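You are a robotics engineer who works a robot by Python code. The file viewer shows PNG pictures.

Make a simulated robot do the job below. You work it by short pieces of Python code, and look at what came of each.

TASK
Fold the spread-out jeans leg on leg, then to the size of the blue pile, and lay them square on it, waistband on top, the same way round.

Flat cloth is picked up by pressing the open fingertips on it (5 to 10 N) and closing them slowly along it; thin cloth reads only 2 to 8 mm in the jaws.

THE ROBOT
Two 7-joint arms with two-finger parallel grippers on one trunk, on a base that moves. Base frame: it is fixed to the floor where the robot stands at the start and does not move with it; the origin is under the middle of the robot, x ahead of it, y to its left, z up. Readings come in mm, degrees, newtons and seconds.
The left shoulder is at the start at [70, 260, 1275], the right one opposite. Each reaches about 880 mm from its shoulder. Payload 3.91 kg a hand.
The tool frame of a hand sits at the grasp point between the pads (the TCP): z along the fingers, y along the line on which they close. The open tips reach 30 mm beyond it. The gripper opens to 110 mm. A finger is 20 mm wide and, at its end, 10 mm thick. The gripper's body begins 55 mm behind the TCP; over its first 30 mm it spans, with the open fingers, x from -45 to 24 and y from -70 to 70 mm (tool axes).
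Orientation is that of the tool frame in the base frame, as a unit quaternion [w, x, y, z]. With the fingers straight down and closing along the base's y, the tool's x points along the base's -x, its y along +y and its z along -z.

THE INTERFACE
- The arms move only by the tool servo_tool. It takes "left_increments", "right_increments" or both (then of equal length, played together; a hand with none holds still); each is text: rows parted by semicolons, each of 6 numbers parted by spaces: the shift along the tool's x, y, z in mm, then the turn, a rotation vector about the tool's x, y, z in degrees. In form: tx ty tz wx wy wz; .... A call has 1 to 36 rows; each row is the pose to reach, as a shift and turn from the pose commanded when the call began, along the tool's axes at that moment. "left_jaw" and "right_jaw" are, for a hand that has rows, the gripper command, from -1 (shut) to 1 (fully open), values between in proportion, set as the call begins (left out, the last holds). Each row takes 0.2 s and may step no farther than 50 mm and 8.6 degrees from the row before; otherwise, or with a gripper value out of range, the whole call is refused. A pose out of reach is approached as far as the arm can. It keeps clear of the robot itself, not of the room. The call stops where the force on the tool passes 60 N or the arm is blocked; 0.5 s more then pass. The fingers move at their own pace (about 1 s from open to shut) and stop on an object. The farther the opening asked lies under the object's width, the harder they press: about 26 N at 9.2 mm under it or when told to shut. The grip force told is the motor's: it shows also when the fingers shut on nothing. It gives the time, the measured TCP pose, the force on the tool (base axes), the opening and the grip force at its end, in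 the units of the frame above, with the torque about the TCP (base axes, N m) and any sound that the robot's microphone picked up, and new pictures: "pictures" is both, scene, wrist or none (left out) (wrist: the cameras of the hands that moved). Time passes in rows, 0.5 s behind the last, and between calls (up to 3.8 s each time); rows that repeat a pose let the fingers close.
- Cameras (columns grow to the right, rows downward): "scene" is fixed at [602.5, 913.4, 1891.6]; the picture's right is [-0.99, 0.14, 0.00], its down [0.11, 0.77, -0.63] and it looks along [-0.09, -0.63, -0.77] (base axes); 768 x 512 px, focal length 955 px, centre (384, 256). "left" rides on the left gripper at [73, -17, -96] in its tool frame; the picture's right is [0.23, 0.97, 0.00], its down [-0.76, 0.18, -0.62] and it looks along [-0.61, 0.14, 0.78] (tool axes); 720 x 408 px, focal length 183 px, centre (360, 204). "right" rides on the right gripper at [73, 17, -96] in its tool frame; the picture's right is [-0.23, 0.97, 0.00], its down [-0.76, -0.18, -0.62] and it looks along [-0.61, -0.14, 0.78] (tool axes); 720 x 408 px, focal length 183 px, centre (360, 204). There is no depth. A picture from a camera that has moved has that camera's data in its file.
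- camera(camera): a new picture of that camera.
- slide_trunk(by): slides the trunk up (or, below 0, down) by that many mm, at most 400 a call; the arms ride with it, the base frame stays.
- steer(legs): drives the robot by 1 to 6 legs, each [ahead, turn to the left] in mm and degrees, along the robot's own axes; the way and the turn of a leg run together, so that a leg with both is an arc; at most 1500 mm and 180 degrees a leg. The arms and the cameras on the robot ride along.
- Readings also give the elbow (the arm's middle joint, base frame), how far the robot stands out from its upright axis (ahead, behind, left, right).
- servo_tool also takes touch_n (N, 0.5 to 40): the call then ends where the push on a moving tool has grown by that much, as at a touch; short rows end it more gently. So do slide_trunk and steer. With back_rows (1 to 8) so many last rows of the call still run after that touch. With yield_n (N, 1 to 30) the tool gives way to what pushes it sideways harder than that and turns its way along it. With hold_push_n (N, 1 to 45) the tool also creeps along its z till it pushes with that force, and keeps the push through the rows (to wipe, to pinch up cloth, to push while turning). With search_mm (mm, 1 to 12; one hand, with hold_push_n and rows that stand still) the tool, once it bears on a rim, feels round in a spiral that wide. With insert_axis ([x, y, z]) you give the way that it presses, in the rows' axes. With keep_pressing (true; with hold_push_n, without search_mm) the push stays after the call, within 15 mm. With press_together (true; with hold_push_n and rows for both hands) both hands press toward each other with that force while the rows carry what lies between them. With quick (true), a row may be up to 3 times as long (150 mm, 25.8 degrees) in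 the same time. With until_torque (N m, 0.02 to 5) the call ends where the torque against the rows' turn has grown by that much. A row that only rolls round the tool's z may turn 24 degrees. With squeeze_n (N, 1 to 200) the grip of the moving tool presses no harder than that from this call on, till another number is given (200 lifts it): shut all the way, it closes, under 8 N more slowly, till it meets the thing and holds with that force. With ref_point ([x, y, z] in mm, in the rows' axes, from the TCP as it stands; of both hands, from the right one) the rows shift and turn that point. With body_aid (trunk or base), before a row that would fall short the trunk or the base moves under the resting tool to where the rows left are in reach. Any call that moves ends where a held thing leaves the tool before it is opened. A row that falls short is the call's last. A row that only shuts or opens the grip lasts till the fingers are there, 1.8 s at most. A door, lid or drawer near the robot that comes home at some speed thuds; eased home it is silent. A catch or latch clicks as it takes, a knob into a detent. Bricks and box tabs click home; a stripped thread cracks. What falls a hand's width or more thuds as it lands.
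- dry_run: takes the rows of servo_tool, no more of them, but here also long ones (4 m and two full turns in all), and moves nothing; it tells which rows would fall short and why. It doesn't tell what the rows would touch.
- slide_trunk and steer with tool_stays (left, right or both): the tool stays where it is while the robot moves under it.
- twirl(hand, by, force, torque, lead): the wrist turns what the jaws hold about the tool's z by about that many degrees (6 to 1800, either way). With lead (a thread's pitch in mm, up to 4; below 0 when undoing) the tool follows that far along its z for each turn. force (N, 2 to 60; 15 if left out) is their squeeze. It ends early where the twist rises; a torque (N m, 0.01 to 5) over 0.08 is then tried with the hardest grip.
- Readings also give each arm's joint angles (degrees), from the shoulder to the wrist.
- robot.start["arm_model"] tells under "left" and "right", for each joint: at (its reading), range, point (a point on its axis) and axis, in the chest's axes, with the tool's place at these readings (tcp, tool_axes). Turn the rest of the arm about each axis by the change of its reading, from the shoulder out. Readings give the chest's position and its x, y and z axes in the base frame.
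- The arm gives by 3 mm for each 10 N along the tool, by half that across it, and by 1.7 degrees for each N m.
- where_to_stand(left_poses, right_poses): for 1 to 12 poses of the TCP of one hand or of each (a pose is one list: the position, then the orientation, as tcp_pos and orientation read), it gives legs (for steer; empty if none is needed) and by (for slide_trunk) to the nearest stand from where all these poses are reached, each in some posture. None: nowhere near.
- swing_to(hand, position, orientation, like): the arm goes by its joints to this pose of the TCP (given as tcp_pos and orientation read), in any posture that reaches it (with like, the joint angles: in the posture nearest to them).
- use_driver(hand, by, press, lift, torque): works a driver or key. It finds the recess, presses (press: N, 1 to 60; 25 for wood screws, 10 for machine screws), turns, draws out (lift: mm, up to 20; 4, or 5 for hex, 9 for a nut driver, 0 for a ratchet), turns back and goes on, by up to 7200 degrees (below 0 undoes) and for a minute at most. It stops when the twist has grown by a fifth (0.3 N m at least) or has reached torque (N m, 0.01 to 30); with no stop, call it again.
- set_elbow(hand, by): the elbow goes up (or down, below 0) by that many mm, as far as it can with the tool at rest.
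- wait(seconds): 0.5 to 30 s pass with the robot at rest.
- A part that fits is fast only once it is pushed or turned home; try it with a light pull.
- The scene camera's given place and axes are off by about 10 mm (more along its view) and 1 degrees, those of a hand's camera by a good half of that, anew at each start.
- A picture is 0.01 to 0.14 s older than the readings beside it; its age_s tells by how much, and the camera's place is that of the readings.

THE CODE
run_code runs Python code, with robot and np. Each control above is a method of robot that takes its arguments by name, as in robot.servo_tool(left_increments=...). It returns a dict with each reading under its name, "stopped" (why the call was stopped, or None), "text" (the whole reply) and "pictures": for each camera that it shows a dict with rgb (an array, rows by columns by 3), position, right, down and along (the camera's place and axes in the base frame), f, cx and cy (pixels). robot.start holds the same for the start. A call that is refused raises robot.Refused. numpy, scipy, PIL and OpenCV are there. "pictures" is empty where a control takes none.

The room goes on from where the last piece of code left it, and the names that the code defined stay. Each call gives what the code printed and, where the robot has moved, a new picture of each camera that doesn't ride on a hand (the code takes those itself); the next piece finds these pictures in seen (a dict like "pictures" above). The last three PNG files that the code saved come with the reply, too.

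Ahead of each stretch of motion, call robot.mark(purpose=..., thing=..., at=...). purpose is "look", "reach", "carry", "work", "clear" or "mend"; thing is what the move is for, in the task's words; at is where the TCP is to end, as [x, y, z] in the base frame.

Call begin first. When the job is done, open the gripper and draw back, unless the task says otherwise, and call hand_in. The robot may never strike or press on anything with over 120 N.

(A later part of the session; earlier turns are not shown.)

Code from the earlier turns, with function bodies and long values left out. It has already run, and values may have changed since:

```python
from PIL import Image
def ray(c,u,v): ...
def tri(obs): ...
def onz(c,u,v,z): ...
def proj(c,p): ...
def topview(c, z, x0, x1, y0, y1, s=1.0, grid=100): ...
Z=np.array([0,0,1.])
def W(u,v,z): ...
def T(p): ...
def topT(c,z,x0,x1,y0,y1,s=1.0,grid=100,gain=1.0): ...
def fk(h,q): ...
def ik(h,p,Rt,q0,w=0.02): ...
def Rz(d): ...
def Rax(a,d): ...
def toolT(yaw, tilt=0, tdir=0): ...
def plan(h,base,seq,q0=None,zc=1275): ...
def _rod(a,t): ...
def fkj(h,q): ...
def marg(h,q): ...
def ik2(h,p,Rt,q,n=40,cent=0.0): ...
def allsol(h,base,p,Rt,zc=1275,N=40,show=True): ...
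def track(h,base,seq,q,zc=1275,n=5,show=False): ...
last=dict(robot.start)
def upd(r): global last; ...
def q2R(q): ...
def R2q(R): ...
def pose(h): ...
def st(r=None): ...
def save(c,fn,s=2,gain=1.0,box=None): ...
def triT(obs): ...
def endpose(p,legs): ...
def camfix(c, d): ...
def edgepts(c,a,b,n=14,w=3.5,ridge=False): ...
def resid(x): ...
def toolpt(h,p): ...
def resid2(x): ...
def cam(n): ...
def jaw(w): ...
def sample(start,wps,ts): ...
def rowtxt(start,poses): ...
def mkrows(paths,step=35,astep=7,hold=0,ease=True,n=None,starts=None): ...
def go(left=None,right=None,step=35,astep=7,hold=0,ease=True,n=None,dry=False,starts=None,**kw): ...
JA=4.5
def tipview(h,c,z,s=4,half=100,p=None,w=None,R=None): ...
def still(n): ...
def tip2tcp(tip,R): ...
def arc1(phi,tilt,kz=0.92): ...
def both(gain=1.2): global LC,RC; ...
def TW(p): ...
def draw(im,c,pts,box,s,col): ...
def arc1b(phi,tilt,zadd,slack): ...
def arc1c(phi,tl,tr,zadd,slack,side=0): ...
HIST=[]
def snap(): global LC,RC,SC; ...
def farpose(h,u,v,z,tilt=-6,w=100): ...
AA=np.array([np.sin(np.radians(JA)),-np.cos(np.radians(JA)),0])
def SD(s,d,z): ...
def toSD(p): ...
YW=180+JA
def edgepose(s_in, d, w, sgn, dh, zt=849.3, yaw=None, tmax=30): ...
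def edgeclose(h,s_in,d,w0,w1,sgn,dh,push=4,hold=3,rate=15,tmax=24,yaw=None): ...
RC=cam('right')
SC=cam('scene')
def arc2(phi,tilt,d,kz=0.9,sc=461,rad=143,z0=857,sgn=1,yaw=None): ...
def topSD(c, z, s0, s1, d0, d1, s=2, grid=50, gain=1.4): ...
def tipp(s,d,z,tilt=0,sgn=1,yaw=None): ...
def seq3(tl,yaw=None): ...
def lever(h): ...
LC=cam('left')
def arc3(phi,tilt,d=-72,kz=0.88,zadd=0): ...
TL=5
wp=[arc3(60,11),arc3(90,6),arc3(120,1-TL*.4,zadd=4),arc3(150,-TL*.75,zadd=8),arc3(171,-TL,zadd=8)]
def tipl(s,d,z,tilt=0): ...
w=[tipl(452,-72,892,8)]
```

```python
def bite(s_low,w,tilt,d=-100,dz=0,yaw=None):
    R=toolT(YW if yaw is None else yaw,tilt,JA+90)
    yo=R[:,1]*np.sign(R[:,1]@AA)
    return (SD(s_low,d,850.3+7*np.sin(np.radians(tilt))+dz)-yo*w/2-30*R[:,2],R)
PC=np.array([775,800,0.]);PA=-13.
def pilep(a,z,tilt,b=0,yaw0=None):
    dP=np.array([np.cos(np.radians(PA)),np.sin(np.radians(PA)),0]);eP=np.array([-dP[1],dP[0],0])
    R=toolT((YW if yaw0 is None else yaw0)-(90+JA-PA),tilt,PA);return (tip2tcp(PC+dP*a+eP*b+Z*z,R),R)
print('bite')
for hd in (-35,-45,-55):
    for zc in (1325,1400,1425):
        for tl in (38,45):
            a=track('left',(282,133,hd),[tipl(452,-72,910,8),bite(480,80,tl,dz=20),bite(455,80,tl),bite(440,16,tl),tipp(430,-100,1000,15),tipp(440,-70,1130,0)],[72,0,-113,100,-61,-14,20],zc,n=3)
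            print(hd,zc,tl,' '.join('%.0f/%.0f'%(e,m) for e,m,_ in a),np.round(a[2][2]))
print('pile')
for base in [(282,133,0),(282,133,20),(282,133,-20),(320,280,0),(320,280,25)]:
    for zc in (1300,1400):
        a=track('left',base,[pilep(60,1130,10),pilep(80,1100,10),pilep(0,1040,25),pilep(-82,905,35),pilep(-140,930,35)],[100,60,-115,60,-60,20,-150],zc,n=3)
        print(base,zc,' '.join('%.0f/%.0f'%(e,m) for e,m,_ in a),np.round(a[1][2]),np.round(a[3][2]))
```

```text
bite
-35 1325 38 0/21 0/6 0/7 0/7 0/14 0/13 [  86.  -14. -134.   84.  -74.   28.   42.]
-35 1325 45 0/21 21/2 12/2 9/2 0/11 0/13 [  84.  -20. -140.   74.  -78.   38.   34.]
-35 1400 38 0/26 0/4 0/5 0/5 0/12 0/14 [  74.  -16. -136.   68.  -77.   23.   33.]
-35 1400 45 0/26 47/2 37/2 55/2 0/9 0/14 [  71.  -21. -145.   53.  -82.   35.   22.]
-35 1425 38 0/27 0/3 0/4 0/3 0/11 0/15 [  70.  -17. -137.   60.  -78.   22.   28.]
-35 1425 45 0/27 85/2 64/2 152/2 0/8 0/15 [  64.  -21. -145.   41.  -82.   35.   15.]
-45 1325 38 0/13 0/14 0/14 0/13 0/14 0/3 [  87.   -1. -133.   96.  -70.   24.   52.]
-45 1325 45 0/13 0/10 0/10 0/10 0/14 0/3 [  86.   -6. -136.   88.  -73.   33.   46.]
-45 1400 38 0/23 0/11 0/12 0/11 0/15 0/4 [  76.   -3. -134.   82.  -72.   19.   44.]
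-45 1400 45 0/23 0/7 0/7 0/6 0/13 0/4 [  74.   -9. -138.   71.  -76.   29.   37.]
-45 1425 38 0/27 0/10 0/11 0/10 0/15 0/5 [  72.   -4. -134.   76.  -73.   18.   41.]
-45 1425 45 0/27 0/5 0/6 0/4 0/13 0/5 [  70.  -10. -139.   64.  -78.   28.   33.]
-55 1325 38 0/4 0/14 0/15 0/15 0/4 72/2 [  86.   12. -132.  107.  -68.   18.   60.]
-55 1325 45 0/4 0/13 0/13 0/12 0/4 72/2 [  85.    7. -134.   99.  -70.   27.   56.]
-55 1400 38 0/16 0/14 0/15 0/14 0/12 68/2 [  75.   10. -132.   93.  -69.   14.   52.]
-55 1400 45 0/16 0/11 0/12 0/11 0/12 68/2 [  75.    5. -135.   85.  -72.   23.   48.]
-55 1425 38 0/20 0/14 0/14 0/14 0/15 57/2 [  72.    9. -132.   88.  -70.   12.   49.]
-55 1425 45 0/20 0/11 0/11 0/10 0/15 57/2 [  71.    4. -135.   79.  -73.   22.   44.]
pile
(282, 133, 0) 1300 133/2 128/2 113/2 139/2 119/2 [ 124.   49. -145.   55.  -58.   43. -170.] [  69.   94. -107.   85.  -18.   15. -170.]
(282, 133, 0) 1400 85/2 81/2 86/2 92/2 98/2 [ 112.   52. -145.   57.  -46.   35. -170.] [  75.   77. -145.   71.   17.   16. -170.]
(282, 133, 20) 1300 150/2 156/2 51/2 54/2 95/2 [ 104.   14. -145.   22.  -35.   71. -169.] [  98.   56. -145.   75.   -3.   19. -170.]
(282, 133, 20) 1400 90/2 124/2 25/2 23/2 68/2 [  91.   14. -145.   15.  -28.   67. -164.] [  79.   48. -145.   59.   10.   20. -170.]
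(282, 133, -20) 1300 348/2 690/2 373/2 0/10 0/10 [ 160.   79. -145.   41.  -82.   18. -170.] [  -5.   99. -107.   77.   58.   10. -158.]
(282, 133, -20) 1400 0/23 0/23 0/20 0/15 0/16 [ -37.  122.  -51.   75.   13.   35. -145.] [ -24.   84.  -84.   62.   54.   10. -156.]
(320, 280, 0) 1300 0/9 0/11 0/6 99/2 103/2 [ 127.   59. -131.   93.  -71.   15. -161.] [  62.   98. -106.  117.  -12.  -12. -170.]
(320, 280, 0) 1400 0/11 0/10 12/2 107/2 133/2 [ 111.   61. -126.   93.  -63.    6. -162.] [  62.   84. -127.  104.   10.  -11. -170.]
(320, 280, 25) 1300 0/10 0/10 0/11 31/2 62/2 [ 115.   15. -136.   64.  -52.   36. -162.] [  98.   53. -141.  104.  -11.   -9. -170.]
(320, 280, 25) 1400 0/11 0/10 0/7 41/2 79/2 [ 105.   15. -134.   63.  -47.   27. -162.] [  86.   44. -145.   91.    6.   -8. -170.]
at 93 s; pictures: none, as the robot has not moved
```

```python
for base in [(282,133,-45),(282,133,-25),(282,133,0)]:
    print('BASE',base)
    for pp in (pilep(80,1100,10),pilep(-82,905,30)):
        allsol('left',base,np.round(pp[0]),pp[1],zc=1400,N=30)
```

```text
BASE (282, 133, -45)
left [ 848.  783. 1130.]
    m 21 [  73.  123. -105.   55.  -61.   29.  151.] elb [ 628.  627. 1444.]
    m 14 [  32.  115. -133.   66.   22.   41. -149.] elb [ 698.  582. 1509.]
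left [680. 822. 931.]
    m  7 [ 115.  140. -125.   25.  -56.   36.  108.] elb [ 531.  622. 1266.]
    m  5 [ -61.   44.  -34.   15.   60.   39. -141.] elb [ 522.  612. 1241.]
    m  3 [-63.  41.  55.  22. -58.  36. 105.] elb [ 540.  621. 1264.]
BASE (282, 133, -25)
left [ 848.  783. 1130.]
    m 37 [ 131.   59.  110.   70.   47.   28. -126.] elb [ 722.  588. 1506.]
    m 28 [ -30.  119.  -65.   74.   20.   35. -143.] elb [ 684.  613. 1530.]
    m 12 [ 54. 101. -71.  64. -68.  17. 160.] elb [ 589.  693. 1433.]
left [680. 822. 931.]
    m 24 [ -21.   83. -100.   58.   60.    5. -147.] elb [ 582.  690. 1330.]
    m 20 [ 137.   97.  108.   60.   56.    9. -152.] elb [ 572.  695. 1338.]
    m 17 [-49.  44.  63.  56. -64.   2. 114.] elb [ 412.  673. 1224.]
    m 14 [ 123.  133. -127.   61.  -52.   12.  125.] elb [ 406.  687. 1256.]
BASE (282, 133, 0)
left [ 848.  783. 1130.]
    m 11 [  96.   56. -110.   44.  -73.   17.  158.] elb [ 589.  689. 1415.]
    m  4 [ -62.  137.   -6.   64.   -7.   41. -150.] elb [ 608.  653. 1503.]
    m  3 [  48.   29.   28.   64.   13. -112.   26.] elb [ 609.  590. 1203.]
    m  3 [  49.   27.   38.   64.  -14. -112.   45.] elb [ 615.  583. 1204.]
left [680. 822. 931.]
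    m 33 [ -8.  68.  -5.  67. -46.   5. 139.] elb [ 362.  743. 1253.]
    m 19 [ 33.  20.  73.  68.  41. -96. -37.] elb [ 546.  550. 1114.]
    m 19 [ 32.  20.  92.  69. -38. -96.  25.] elb [ 536.  549. 1107.]
    m 17 [  2.  78. -37.  71. -27.  13. 155.] elb [ 381.  759. 1303.]
at 93 s; pictures: none, as the robot has not moved
```

```python
def carry(flip):
    y0=YW-180 if flip else YW
    def vt(u,v,z,yaw): return (np.array([u,v,z+30.]),toolT(yaw))
    s=[bite(470,80,40,dz=15,yaw=y0),bite(440,16,40,yaw=y0),tipp(420,-90,980,20,yaw=y0)]
    if flip: s+=[vt(720,40,1120,y0+10),vt(840,260,1130,y0+90),vt(860,520,1130,y0+180)]
    else: s+=[vt(720,40,1120,y0-10),vt(840,260,1130,y0-45),vt(860,520,1130,y0-80)]
    s+=[pilep(60,1130,5,yaw0=y0),pilep(80,1100,10,yaw0=y0),pilep(0,1040,25,yaw0=y0),pilep(-82,905,35,yaw0=y0),pilep(-135,935,35,yaw0=y0)]
    return s
for flip in (0,1):
  for zc in (1330,1400):
    print('flip',flip,zc)
    a=track('left',(282,133,-39),carry(flip),[80,-10,-134,80,-74,25,40-180*flip],zc,n=6,show=True)
```

```text
flip 0 1330
left [641. -11. 918.] e0 m11 [  88.  -12. -135.   84.  -73.   32.   43.] elb [ 719.  -17. 1295.] wr [ 651. -133. 1064.]
left [641.  -6. 883.] e0 m10 [  82.  -12. -136.   79.  -74.   29.   40.] elb [ 715.  -14. 1260.] wr [ 650. -127. 1029.]
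left [ 649.   18. 1008.] e0 m12 [ 104.    5. -125.  119.  -63.   14.   62.] elb [ 793.   61. 1402.] wr [ 654.  -47. 1187.]
left [ 720.   40. 1150.] e0 m10 [ 126.   28. -121.  134.  -60.   14.   44.] elb [ 823.  230. 1519.] wr [ 720.   40. 1340.]
left [ 840.  260. 1160.] e6 m2 [ 146.   69. -138.  132.  -82.   16.  -36.] elb [ 800.  495. 1444.] wr [ 840.  259. 1350.]
left [ 860.  520. 1160.] e417 m2 [  26.  126.  -52.  113.  -59.   22. -121.] elb [ 646.  585. 1521.] wr [ 860.  520. 1350.]
left [ 831.  787. 1160.] e0 m15 [   8.  124. -106.   72.   16.   49. -151.] elb [ 680.  568. 1516.] wr [ 815.  791. 1349.]
left [ 848.  783. 1130.] e0 m24 [   2.  118. -113.   69.   38.   41. -137.] elb [ 705.  570. 1485.] wr [ 816.  791. 1317.]
left [ 763.  803. 1067.] e0 m8 [  38.  122. -139.   77.   36.   31. -157.] elb [ 606.  632. 1459.] wr [ 684.  821. 1239.]
left [678. 822. 930.] e149 m2 [  84.  134. -145.   66.   23.   38. -170.] elb [ 485.  670. 1333.] wr [ 630.  853. 1133.]
left [627. 834. 960.] e148 m2 [  79.  138. -145.   67.   27.   42. -170.] elb [ 455.  667. 1356.] wr [ 580.  866. 1161.]
flip 0 1400
left [641. -11. 918.] e0 m8 [  77.  -14. -137.   70.  -76.   27.   35.] elb [ 699.  -14. 1294.] wr [ 651. -133. 1064.]
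left [641.  -6. 883.] e0 m6 [  71.  -15. -138.   61.  -78.   25.   30.] elb [ 686.   -8. 1259.] wr [ 650. -127. 1029.]
left [ 649.   18. 1008.] e0 m10 [  93.    4. -127.  112.  -65.    7.   57.] elb [ 796.   54. 1401.] wr [ 654.  -47. 1187.]
left [ 720.   40. 1150.] e0 m11 [ 114.   27. -122.  133.  -61.    3.   43.] elb [ 846.  204. 1529.] wr [ 720.   40. 1340.]
left [ 840.  260. 1160.] e0 m5 [ 128.   73. -131.  131.  -79.    5.  -36.] elb [ 816.  491. 1467.] wr [ 840.  260. 1350.]
left [ 860.  520. 1160.] e114 m2 [  27.  119.  -59.  112.  -54.   14. -121.] elb [ 670.  595. 1551.] wr [ 860.  520. 1350.]
left [ 831.  787. 1160.] e0 m18 [   8.  117. -108.   72.   18.   42. -150.] elb [ 697.  583. 1543.] wr [ 815.  791. 1349.]
left [ 848.  783. 1130.] e0 m27 [   0.  111. -113.   67.   39.   35. -137.] elb [ 719.  582. 1507.] wr [ 816.  791. 1317.]
left [ 763.  803. 1067.] e2 m2 [  56.  120. -145.   74.   24.   29. -166.] elb [ 589.  652. 1476.] wr [ 685.  821. 1240.]
left [678. 822. 930.] e218 m2 [  98.  135. -145.   54.   19.   44. -170.] elb [ 483.  666. 1340.] wr [ 630.  871. 1165.]
left [627. 834. 960.] e216 m2 [  92.  139. -145.   56.   24.   46. -170.] elb [ 453.  666. 1365.] wr [ 582.  881. 1190.]
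flip 1 1330
left [641. -11. 918.] e0 m11 [  88.  -12. -135.   84.  -73.   32. -137.] elb [ 718.  -18. 1296.] wr [ 651. -133. 1064.]
left [641.  -6. 883.] e0 m10 [  83.  -12. -136.   79.  -74.   29. -139.] elb [ 714.  -14. 1261.] wr [ 650. -127. 1028.]
left [ 649.   18. 1008.] e0 m13 [ 104.    5. -125.  119.  -63.   14. -118.] elb [ 793.   61. 1402.] wr [ 654.  -47. 1187.]
left [ 720.   40. 1150.] e0 m10 [ 126.   28. -121.  134.  -60.   14. -116.] elb [ 823.  230. 1519.] wr [ 720.   40. 1340.]
left [ 840.  260. 1160.] e6 m2 [ 146.   69. -138.  132.  -82.   16.  -81.] elb [ 800.  495. 1444.] wr [ 840.  259. 1350.]
left [ 860.  520. 1160.] e402 m2 [ 26. 126. -52. 113. -59.  22. -41.] elb [ 646.  585. 1521.] wr [ 860.  520. 1350.]
left [ 831.  787. 1160.] e0 m17 [ 34. 124. -88.  68. -46.  44. -10.] elb [ 626.  614. 1486.] wr [ 815.  791. 1349.]
left [ 848.  783. 1130.] e0 m23 [ 38. 123. -93.  70. -36.  41.  -4.] elb [ 622.  622. 1471.] wr [ 816.  791. 1317.]
left [ 763.  803. 1067.] e0 m13 [  61.  134. -118.   80.  -16.   34.   -8.] elb [ 510.  656. 1434.] wr [ 684.  821. 1239.]
left [678. 822. 930.] e0 m4 [  95.  143. -132.   65.  -23.   36.  -35.] elb [ 431.  662. 1285.] wr [ 572.  847. 1085.]
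left [627. 834. 960.] e31 m2 [  89.  145. -132.   67.  -21.   40.  -35.] elb [ 417.  661. 1313.] wr [ 548.  856. 1115.]
flip 1 1400
left [641. -11. 918.] e0 m8 [  77.  -14. -138.   70.  -76.   28. -145.] elb [ 698.  -15. 1296.] wr [ 651. -133. 1064.]
left [641.  -6. 883.] e0 m7 [  71.  -15. -139.   62.  -77.   26. -149.] elb [ 685.  -10. 1261.] wr [ 650. -127. 1028.]
left [ 649.   18. 1008.] e0 m10 [  93.    4. -127.  112.  -65.    7. -123.] elb [ 796.   54. 1401.] wr [ 654.  -47. 1187.]
left [ 720.   40. 1150.] e0 m11 [ 114.   27. -122.  133.  -61.    3. -117.] elb [ 846.  204. 1529.] wr [ 720.   40. 1340.]
left [ 840.  260. 1160.] e0 m5 [ 128.   73. -131.  131.  -79.    5.  -81.] elb [ 816.  491. 1467.] wr [ 840.  260. 1350.]
left [ 860.  520. 1160.] e114 m2 [ 28. 119. -60. 112. -55.  13. -41.] elb [ 669.  597. 1548.] wr [ 860.  520. 1350.]
left [ 831.  787. 1160.] e0 m23 [ 41. 120. -97.  69. -39.  39.  -6.] elb [ 633.  626. 1519.] wr [ 815.  791. 1349.]
left [ 848.  783. 1130.] e0 m28 [  45.  118. -104.   69.  -29.   37.   -2.] elb [ 633.  632. 1501.] wr [ 816.  791. 1317.]
left [ 763.  803. 1067.] e0 m16 [  73.  131. -127.   75.  -17.   30.  -12.] elb [ 517.  667. 1448.] wr [ 684.  821. 1239.]
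left [678. 822. 930.] e0 m5 [ 113.  142. -130.   46.  -41.   34.  -57.] elb [ 460.  647. 1273.] wr [ 572.  847. 1085.]
left [627. 834. 960.] e18 m2 [ 110.  145. -118.   44.  -55.   33.  -69.] elb [ 440.  648. 1285.] wr [ 535.  860. 1119.]
at 93 s; pictures: none, as the robot has not moved
```

```python
for flip in (1,0):
  y0=YW-180 if flip else YW
  for base in [(282,133,0),(282,133,12),(282,133,25),(330,200,25),(340,260,30)]:
    for zc in (1300,1400):
        s=[pilep(60,1130,8,yaw0=y0),pilep(80,1100,12,yaw0=y0),pilep(0,1040,25,yaw0=y0),pilep(-82,905,35,yaw0=y0),pilep(-130,935,35,yaw0=y0)]
        a=track('left',base,s,[100,50,-115,60,-60,20,-20 if flip else -160],zc,n=4)
        print(flip,base,zc,' '.join('%.0f/%.0f'%(e,m) for e,m,_ in a),np.round(a[1][2]),np.round(a[3][2]))
```

```text
1 (282, 133, 0) 1300 0/5 0/6 0/13 0/28 0/38 [ 116.   55. -130.   50.  -73.   27.  -17.] [  76.   94. -113.   85.  -19.   15.  -15.]
1 (282, 133, 0) 1400 0/14 0/15 0/23 0/41 0/44 [ 101.   58. -121.   52.  -64.   21.  -15.] [  47.   82. -106.   72.    3.   17.   -8.]
1 (282, 133, 12) 1300 61/2 39/2 0/18 0/33 0/45 [ 106.   29. -143.   29.  -64.   50.  -15.] [  75.   76. -104.   79.  -28.   13.  -16.]
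1 (282, 133, 12) 1400 0/10 0/11 0/25 0/43 0/50 [  96.   31. -132.   29.  -58.   40.  -14.] [ 57.  67. -98.  66. -16.  17. -18.]
1 (282, 133, 25) 1300 210/2 201/2 72/2 0/34 0/46 [  98.   11. -145.   10.   -4.   79.   38.] [  78.   54. -103.   67.  -34.   15.  -19.]
1 (282, 133, 25) 1400 185/2 183/2 61/2 0/39 0/48 [  87.    9. -145.    4.   -3.   75.   37.] [  65.   46. -100.   51.  -26.   20.  -24.]
1 (330, 200, 25) 1300 0/14 0/15 0/23 0/36 0/45 [ 109.   19. -127.   49.  -64.   35.   -3.] [  78.   63. -104.   91.  -30.    2.  -13.]
1 (330, 200, 25) 1400 0/20 0/21 0/27 0/41 0/48 [  98.   21. -122.   48.  -60.   26.   -4.] [  63.   57. -101.   78.  -21.    4.  -19.]
1 (340, 260, 30) 1300 0/18 0/20 0/25 0/36 0/38 [ 110.   13. -124.   58.  -61.   31.    7.] [  78.   56. -105.   99.  -31.   -7.   -7.]
1 (340, 260, 30) 1400 0/22 0/23 0/29 0/40 0/47 [  99.   14. -120.   56.  -58.   22.    5.] [  64.   51. -102.   86.  -22.   -5.  -16.]
0 (282, 133, 0) 1300 153/2 138/2 113/2 139/2 117/2 [ 126.   51. -145.   57.  -57.   40. -170.] [  63.   94. -102.   85.  -17.   15. -170.]
0 (282, 133, 0) 1400 91/2 85/2 86/2 91/2 101/2 [ 113.   54. -145.   59.  -45.   33. -170.] [  75.   77. -145.   71.   17.   16. -170.]
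0 (282, 133, 12) 1300 151/2 134/2 54/2 85/2 125/2 [ 113.   30. -145.   43.  -46.   53. -170.] [ 103.   70. -145.   80.   -8.   17. -170.]
0 (282, 133, 12) 1400 79/2 69/2 34/2 46/2 84/2 [ 102.   32. -145.   43.  -39.   44. -170.] [  80.   61. -145.   66.   12.   17. -170.]
0 (282, 133, 25) 1300 212/2 201/2 81/2 36/2 70/2 [  98.   11. -145.   10.   -4.   79. -142.] [  96.   47. -145.   70.   -2.   21. -170.]
0 (282, 133, 25) 1400 185/2 184/2 63/2 9/2 50/2 [  87.    9. -145.    4.   -3.   75. -143.] [  78.   41. -145.   53.    9.   23. -170.]
0 (330, 200, 25) 1300 17/2 8/2 0/2 54/2 78/2 [ 114.   18. -144.   56.  -46.   42. -169.] [ 101.   55. -145.   92.   -6.    5. -170.]
0 (330, 200, 25) 1400 0/3 0/3 2/2 54/2 87/2 [ 104.   19. -142.   55.  -41.   34. -168.] [  85.   47. -145.   79.    8.    6. -170.]
0 (340, 260, 30) 1300 0/7 0/8 0/9 30/2 54/2 [ 114.   11. -137.   63.  -48.   37. -163.] [ 100.   47. -145.  100.   -7.   -4. -170.]
0 (340, 260, 30) 1400 0/8 0/9 0/6 45/2 75/2 [ 104.   12. -136.   61.  -43.   29. -163.] [  86.   40. -145.   87.    6.   -3. -170.]
at 93 s; pictures: none, as the robot has not moved
```

```python
pL,RL=pose('left')
r=go(left=[(pL+[0,0,70],RL)],step=28)
YB=YW-180
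robot.mark(purpose='reach',thing='folded jeans',at=[float(x) for x in TW(bite(455,70,42,yaw=YB)[0])])
r=upd(robot.steer(legs=[[0,-44]]));st(r);print(T(list(last['robot x, y, heading'][:2])+[0]))
snap()
Image.fromarray(topSD(SC,880,200,520,-230,30,3,grid=20,gain=2)).save('t.png');save(LC,'l.png',gain=1.3)
```

```text
stopped: None t 93.8
left T [668.4   2.1 991. ] z [ 0.01 -0.13 -0.99] y [ 0.08 -0.99  0.13] F [ 0.   0.1 -0.2] w 83.9 gf 0.1 q [  78.  -13. -107.   87.  -68.  -13.   16.]
right T [ 600.8 -230.9 1079.5] z [-0.    0.01 -1.  ] y [ 0.09 -1.   -0.01] F [-0.  -0.1  0.3] w 64.0 gf 0.0 q [ 101.   58. -122.  141.  -70.  -13.  -18.]
base [233.0, 207.7, 14.3] chest [236.9, 206.1, 1399.9]
stopped: None t 96.4
left T [ 468.  -230.1  990.9] z [-0.09 -0.1  -0.99] y [-0.65 -0.75  0.14] F [ 0.1  0.2 -0.3] w 83.9 gf 0.1 q [  78.  -13. -107.   87.  -68.  -12.   15.]
right T [ 255.8 -348.  1079.6] z [ 0.  0. -1.] y [-0.64 -0.77 -0.  ] F [-0.4  0.1  0.2] w 64.0 gf 0.1 q [ 101.   58. -122.  141.  -70.  -14.  -18.]
base [236.3, 206.7, -30.2] chest [237.7, 206.5, 1399.9]
[285.04587131 131.57291229   0.        ]
at 96 s; pictures: scene, t.png, l.png
```

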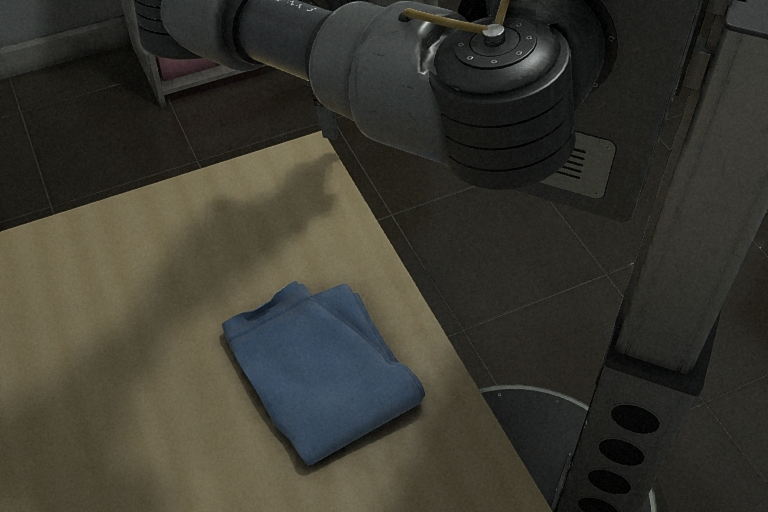

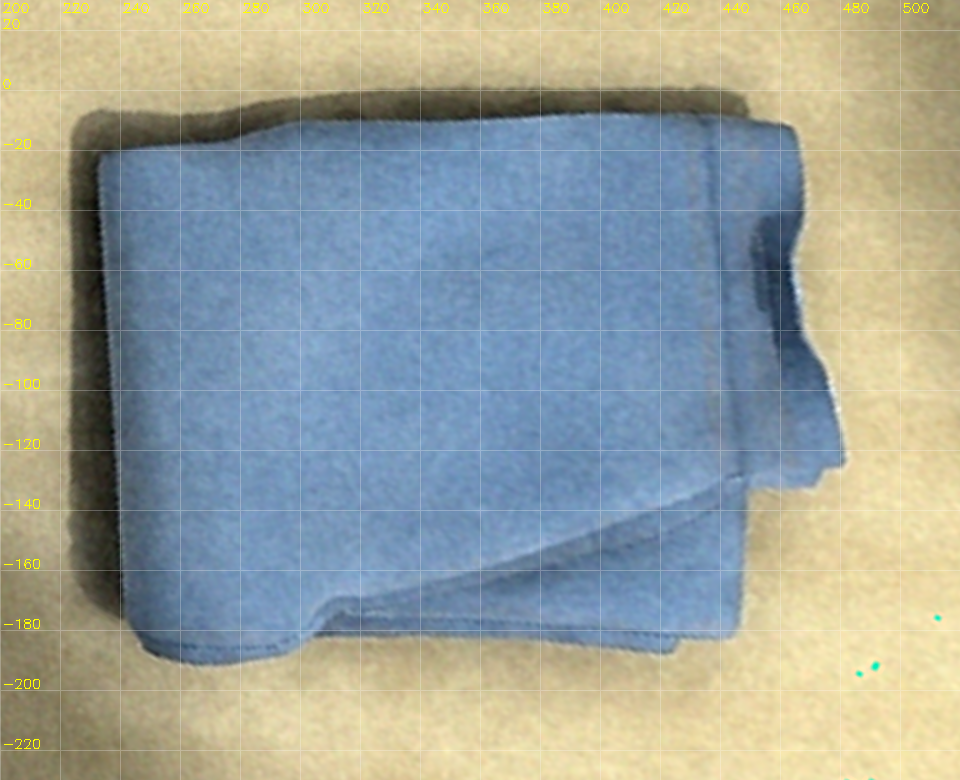

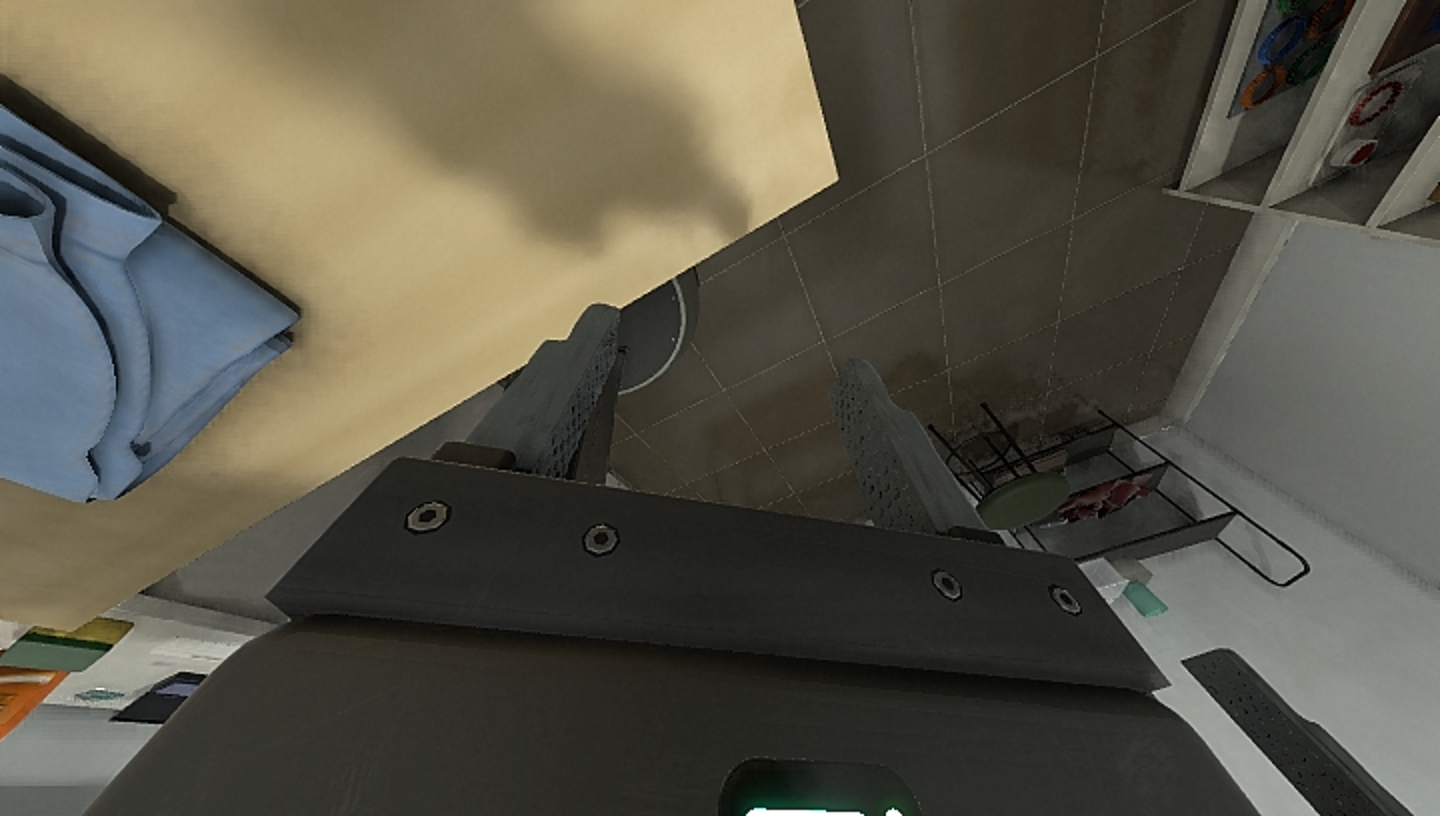

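```python
pb=bite(505,84,42,d=-98,dz=10,yaw=YB)
wl=[((540,-170,985),toolT(92,4,90)),((610,-105,965),toolT(45,22,94)),pb]
go(wl,dry=True,astep=8)
a=track('left',(285,132,-46.6),[pose('left')]+wl+[bite(452,84,42,yaw=YB),bite(438,16,42,yaw=YB)],last['left_joint angles'],1400,show=True)
```

```text
every row is in reach
left [ 468. -230.  991.] e0 m8 [  81.  -15. -111.   87.  -63.   -9.   17.] elb [ 675.  -81. 1335.] wr [ 486. -211. 1179.]
left [ 540 -170  985] e0 m10 [  87.  -10. -119.   94.  -64.   -2.  -28.] elb [ 707.  -69. 1364.] wr [ 540. -183. 1175.]
left [ 610 -105  965] e0 m15 [  86.   -6. -127.   88.  -66.   15.  -86.] elb [ 733.  -53. 1356.] wr [ 615. -176. 1141.]
left [646. -46. 915.] e0 m8 [  76.  -11. -139.   67.  -75.   32. -144.] elb [ 699.  -58. 1291.] wr [ 656. -173. 1057.]
left [640.   7. 905.] e0 m9 [  75.   -4. -136.   80.  -73.   23. -136.] elb [ 735.  -32. 1284.] wr [ 650. -120. 1047.]
left [641.  -5. 883.] e0 m10 [  72.   -6. -137.   72.  -74.   24. -141.] elb [ 718.  -35. 1262.] wr [ 651. -131. 1024.]
at 96 s; pictures: scene
```

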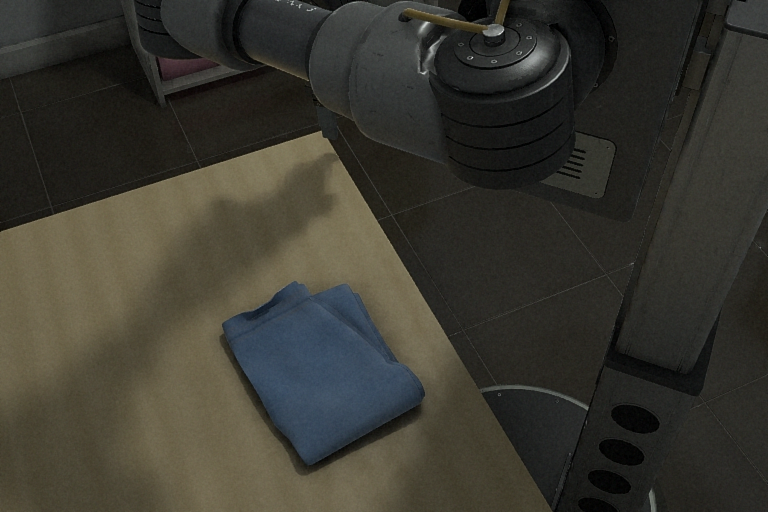

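```python
r=go(wl,astep=8)
snap();save(LC,'l.png',gain=1.4,s=3,box=(200,20,680,290));save(SC,'s.png',gain=2,s=4,box=(170,200,470,490))
```

```text
stopped: None t 101.7
left T [644.9 -46.1 915.8] z [-0.06  0.67 -0.74] y [-0.06  0.74  0.67] F [ 0.7 -0.6 -0.8] w 83.9 gf 0.1 q [  78.  -11. -142.   70.  -71.   34. -141.]
right T [ 255.3 -348.  1079.5] z [ 0.  0. -1.] y [-0.64 -0.77 -0.  ] F [ 0.1 -0.1  0.3] w 64.0 gf 0.0 q [ 101.   58. -122.  141.  -70.  -14.  -18.]
base [236.3, 206.7, -30.2] chest [237.0, 206.1, 1399.9]
at 102 s; pictures: scene, l.png, s.png
```

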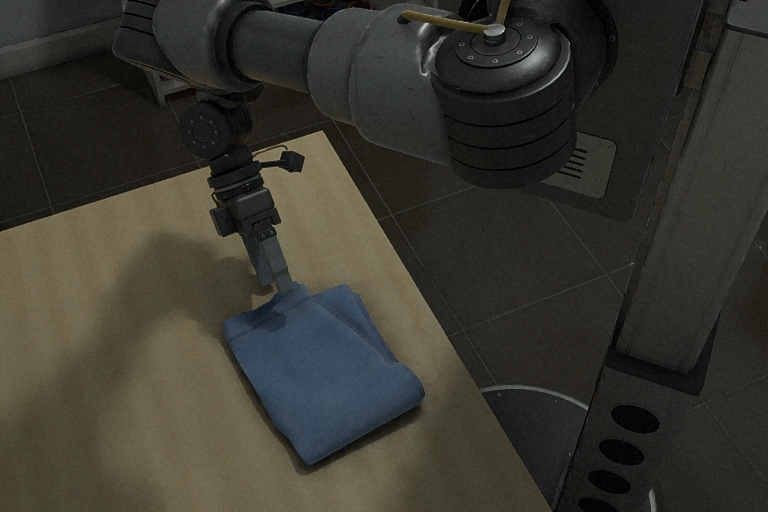

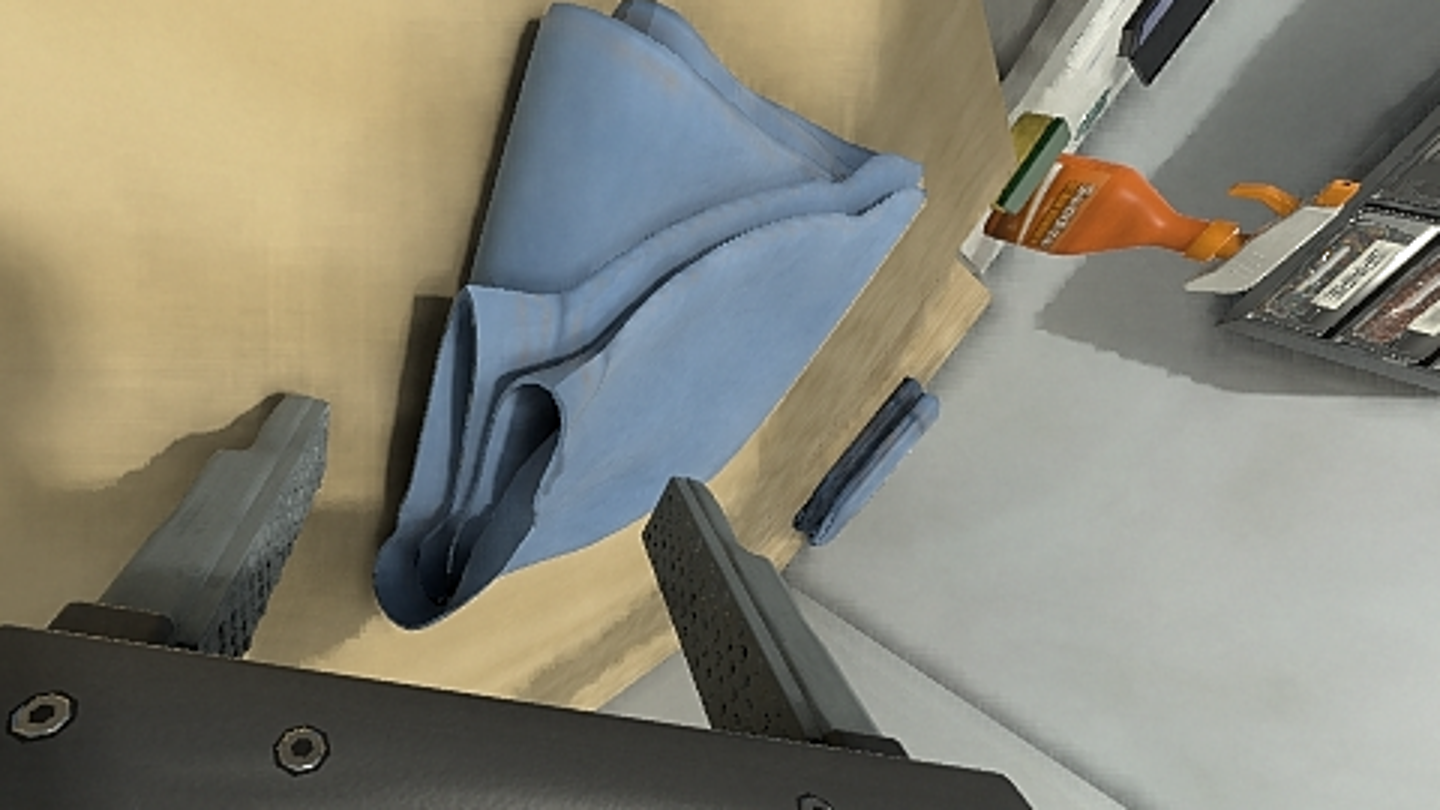

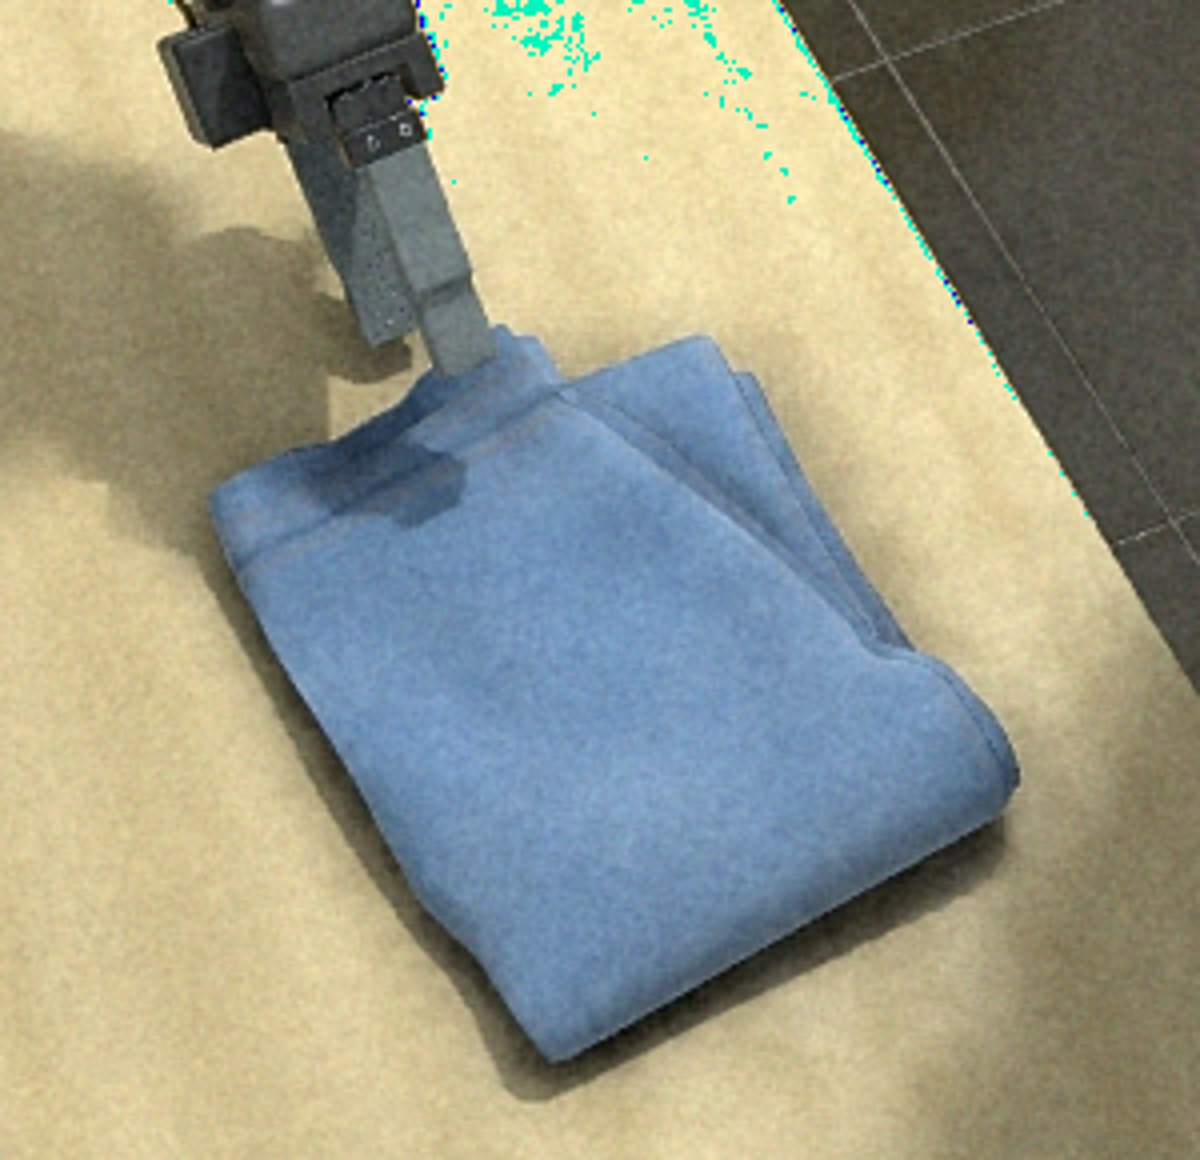

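```python
def lp(x,y): return (LC,200+x/3,20+y/3)
def sp(x,y): return (SC,170+x/4,200+y/4)
for n,a_,b_ in [('wb low corner',(468,288),(538,340)),('wb top corner',(535,386),(500,326)),('nose corner',(548,6),(703,337)),('seam on nose',(560,292),(565,385))]:
    p,e=triT([lp(*a_),sp(*b_)]);print(n,toSD(p),e)
for px in[(1218,322),(1440,392),(1440,105)]:
    o,d=ray(*lp(*px));o=T(o);d=T(d);print('cab',px,[np.round(o+d*(vv-o[1])/d[1]) for vv in (850,900,950,1010)])
Lw=[h_['L'] for h_ in HIST if abs(h_['t']-50.1)<.5][0]
for px in[(0,262),(110,330)]:
    o,d=ray(Lw,*px);o=T(o);d=T(d);print('cab edge',px,[np.round(o+d*(vv-o[1])/d[1]) for vv in (850,900,950,1010)])
print('bottle',triT([lp(1187,288),(Lw,53,228)]),triT([lp(1355,185),(Lw,122,266)]))
print('pile',triT([lp(908,378),(Lw,170,77)]),triT([lp(935,397),(Lw,153,72)]))
```

```text
wb low corner [ 475.8 -135.8  871. ] [0.6, 0.6]
wb top corner [ 470.9 -121.3  894. ] [1.1, 1.1]
nose corner [ 457.8 -186.5  860. ] [0.6, 0.6]
seam on nose [ 450.8 -134.8  877. ] [2.3, 2.3]
cab (1218, 322) [array([ 498.,  850., 1049.]), array([ 494.,  900., 1053.]), array([ 490.,  950., 1057.]), array([ 484., 1010., 1062.])]
cab (1440, 392) [array([ 502.,  850., 1205.]), array([ 498.,  900., 1217.]), array([ 493.,  950., 1229.]), array([ 488., 1010., 1244.])]
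cab (1440, 105) [array([ 316.,  850., 1049.]), array([ 302.,  900., 1053.]), array([ 289.,  950., 1057.]), array([ 272., 1010., 1062.])]
cab edge (0, 262) [array([ 414.,  850., 1064.]), array([ 369.,  900., 1047.]), array([ 325.,  950., 1029.]), array([ 271., 1010., 1008.])]
cab edge (110, 330) [array([ 138.,  850., 1063.]), array([  57.,  900., 1045.]), array([ -23.,  950., 1027.]), array([-119., 1010., 1006.])]
bottle (array([ 474.,  801., 1020.]), [17.3, 17.3]) (array([ 398.,  745., 1039.]), [0.4, 0.4])
pile (array([643., 741., 858.]), [0.8, 0.8]) (array([652., 733., 894.]), [1.6, 1.6])
at 102 s; pictures: none, as the robot has not moved
```

```python
DB=-98
r=go(left=[bite(482,70,41,d=DB,dz=3,yaw=YB),bite(462,60,38,d=DB,dz=1.0,yaw=YB)],step=12,left_jaw=jaw(60))
r=upd(robot.servo_tool(left_increments=still(4),hold_push_n=3));st(r)
print(toSD(pose('left')[0]),toSD(bite(462,60,38,d=DB,yaw=YB)[0]))
snap();save(LC,'l.png',gain=1.4,s=5,box=(240,50,520,260))
```

```text
stopped: None t 103.2
left T [643.6  -8.9 898.3] z [-0.04  0.61 -0.79] y [-0.06  0.79  0.61] F [ 0.5 -0.7 -0.8] w 60.0 gf 0.5 q [  76.   -3. -136.   81.  -70.   20. -135.]
right T [ 255.4 -348.2 1079.3] z [ 0.  0. -1.] y [-0.64 -0.77 -0.  ] F [0.  0.1 0. ] w 64.0 gf 0.1 q [ 101.   58. -122.  141.  -70.  -13.  -18.]
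base [236.3, 206.7, -30.2] chest [237.1, 206.0, 1399.7]
stopped: None t 104.2
left T [643.6  -8.8 898.2] z [-0.04  0.61 -0.79] y [-0.06  0.79  0.61] F [ 0.4 -1.7  2.5] w 59.8 gf 0.1 q [  76.   -3. -136.   81.  -70.   20. -135.]
right T [ 255.2 -348.  1079.4] z [ 0.  0. -1.] y [-0.64 -0.77 -0.  ] F [0.1 0.1 0.1] w 64.0 gf 0.1 q [ 101.   58. -122.  141.  -70.  -13.  -18.]
base [236.3, 206.7, -30.2] chest [236.8, 206.1, 1399.8]
[456.5 -97.5 898.2] [456.8 -98.  896.7]
at 104 s; pictures: scene, l.png
```

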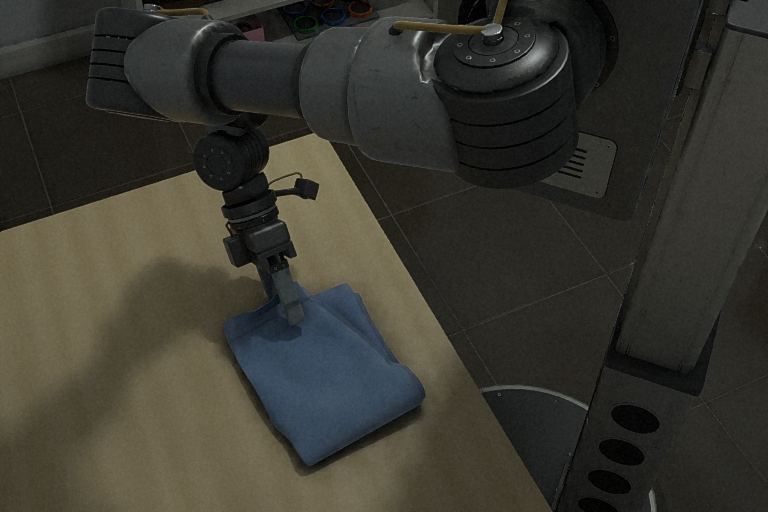

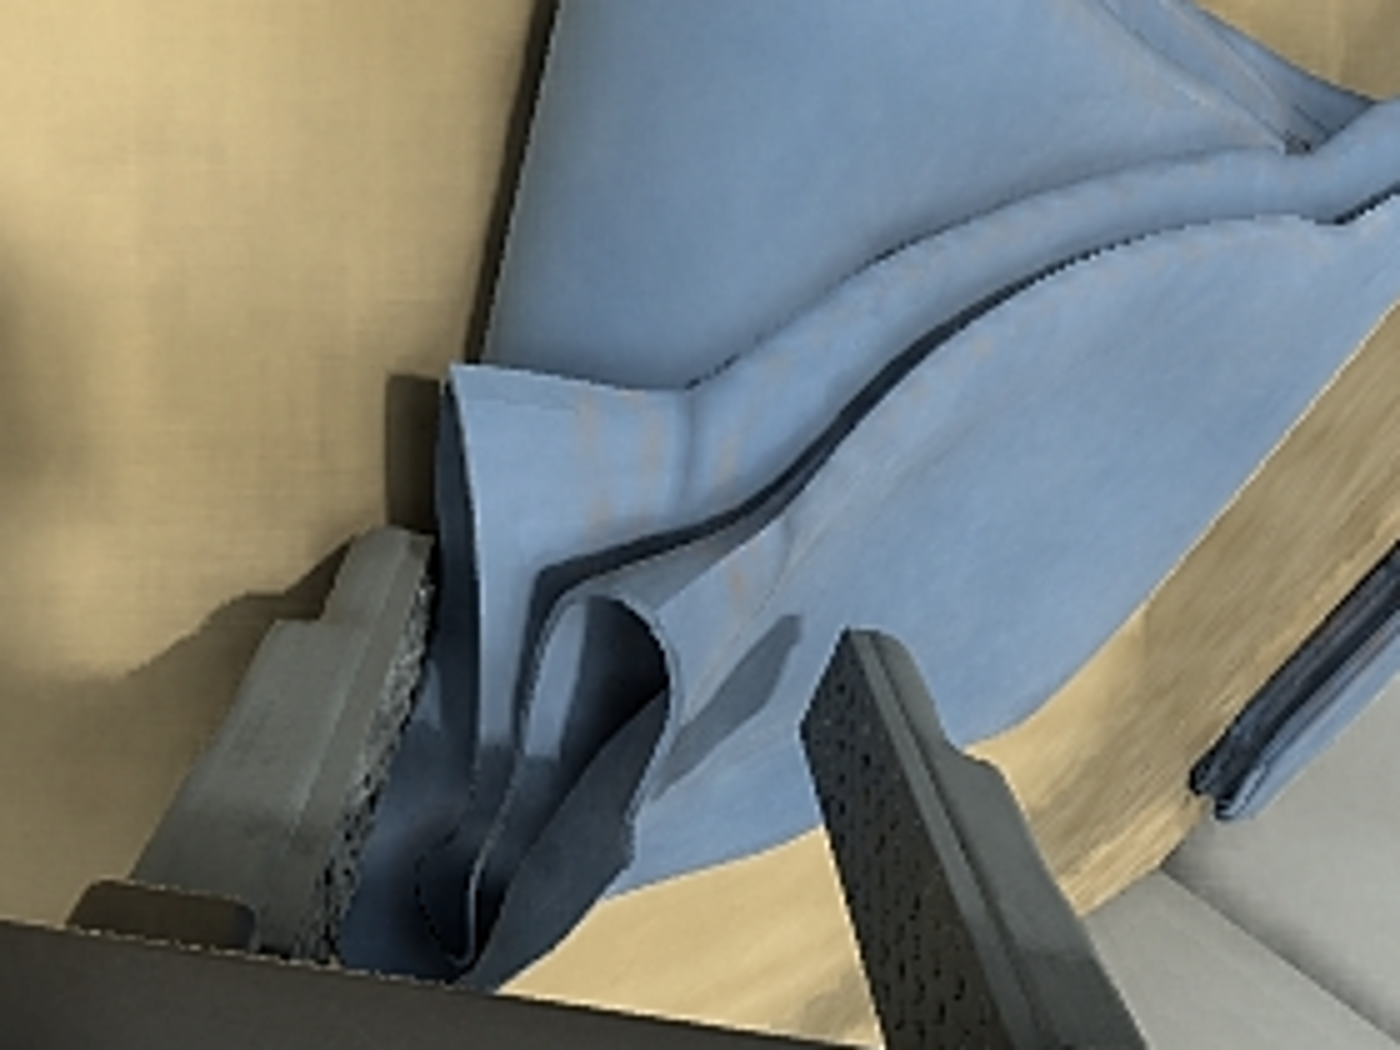

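```python
def bite2(s_low,w,t,dz):
    p,R=bite(s_low,w,t,d=DB,dz=dz,yaw=YB);return p+Z*2.4*np.sin(np.radians(t)),R
WS=[18,26,34,42,50,60];SL=[433,440,447,453,457,462];TS=[31,31,31,32,35,38];DZ=[3,0.5,0,0,0,0]
p0,R0_=pose('left');off=p0-bite2(462,60,38,0)[0];print(off)
ps=[]
for k in range(1,15):
    w=max(18,60-15*(0.2*k+0.1));p,R=bite2(np.interp(w,WS,SL),w,np.interp(w,WS,TS),np.interp(w,WS,DZ));ps.append((p+off,R))
r=upd(robot.servo_tool(left_increments=rowtxt((p0,R0_),ps+[ps[-1]]*2),left_jaw=-1,hold_push_n=4,squeeze_n=7));st(r)
print(toSD(pose('left')[0]),toSD(ps[-1][0]))
snap();save(LC,'l.png',gain=1.4,s=5,box=(240,50,520,260));save(SC,'s.png',gain=1.8,s=4,box=(170,200,470,490))
```

```text
[0.46397482 0.33590277 0.00261526]
stopped: None t 107.6
left T [642.1   6.3 889.3] z [-0.04  0.51 -0.86] y [-0.07  0.85  0.52] F [ 0.4 -2.   3.2] w 21.5 gf 4.9 q [  76.    2. -134.   90.  -65.   10. -130.]
right T [ 255.1 -348.1 1079.4] z [ 0.  0. -1.] y [-0.64 -0.77 -0.  ] F [ 0.1 -0.   0. ] w 64.0 gf 0.0 q [ 101.   58. -122.  141.  -70.  -13.  -18.]
base [236.3, 206.7, -30.2] chest [236.7, 205.9, 1399.8]
[441.4 -97.8 889.3] [440.4 -97.5 888.5]
at 108 s; pictures: scene, l.png, s.png
```

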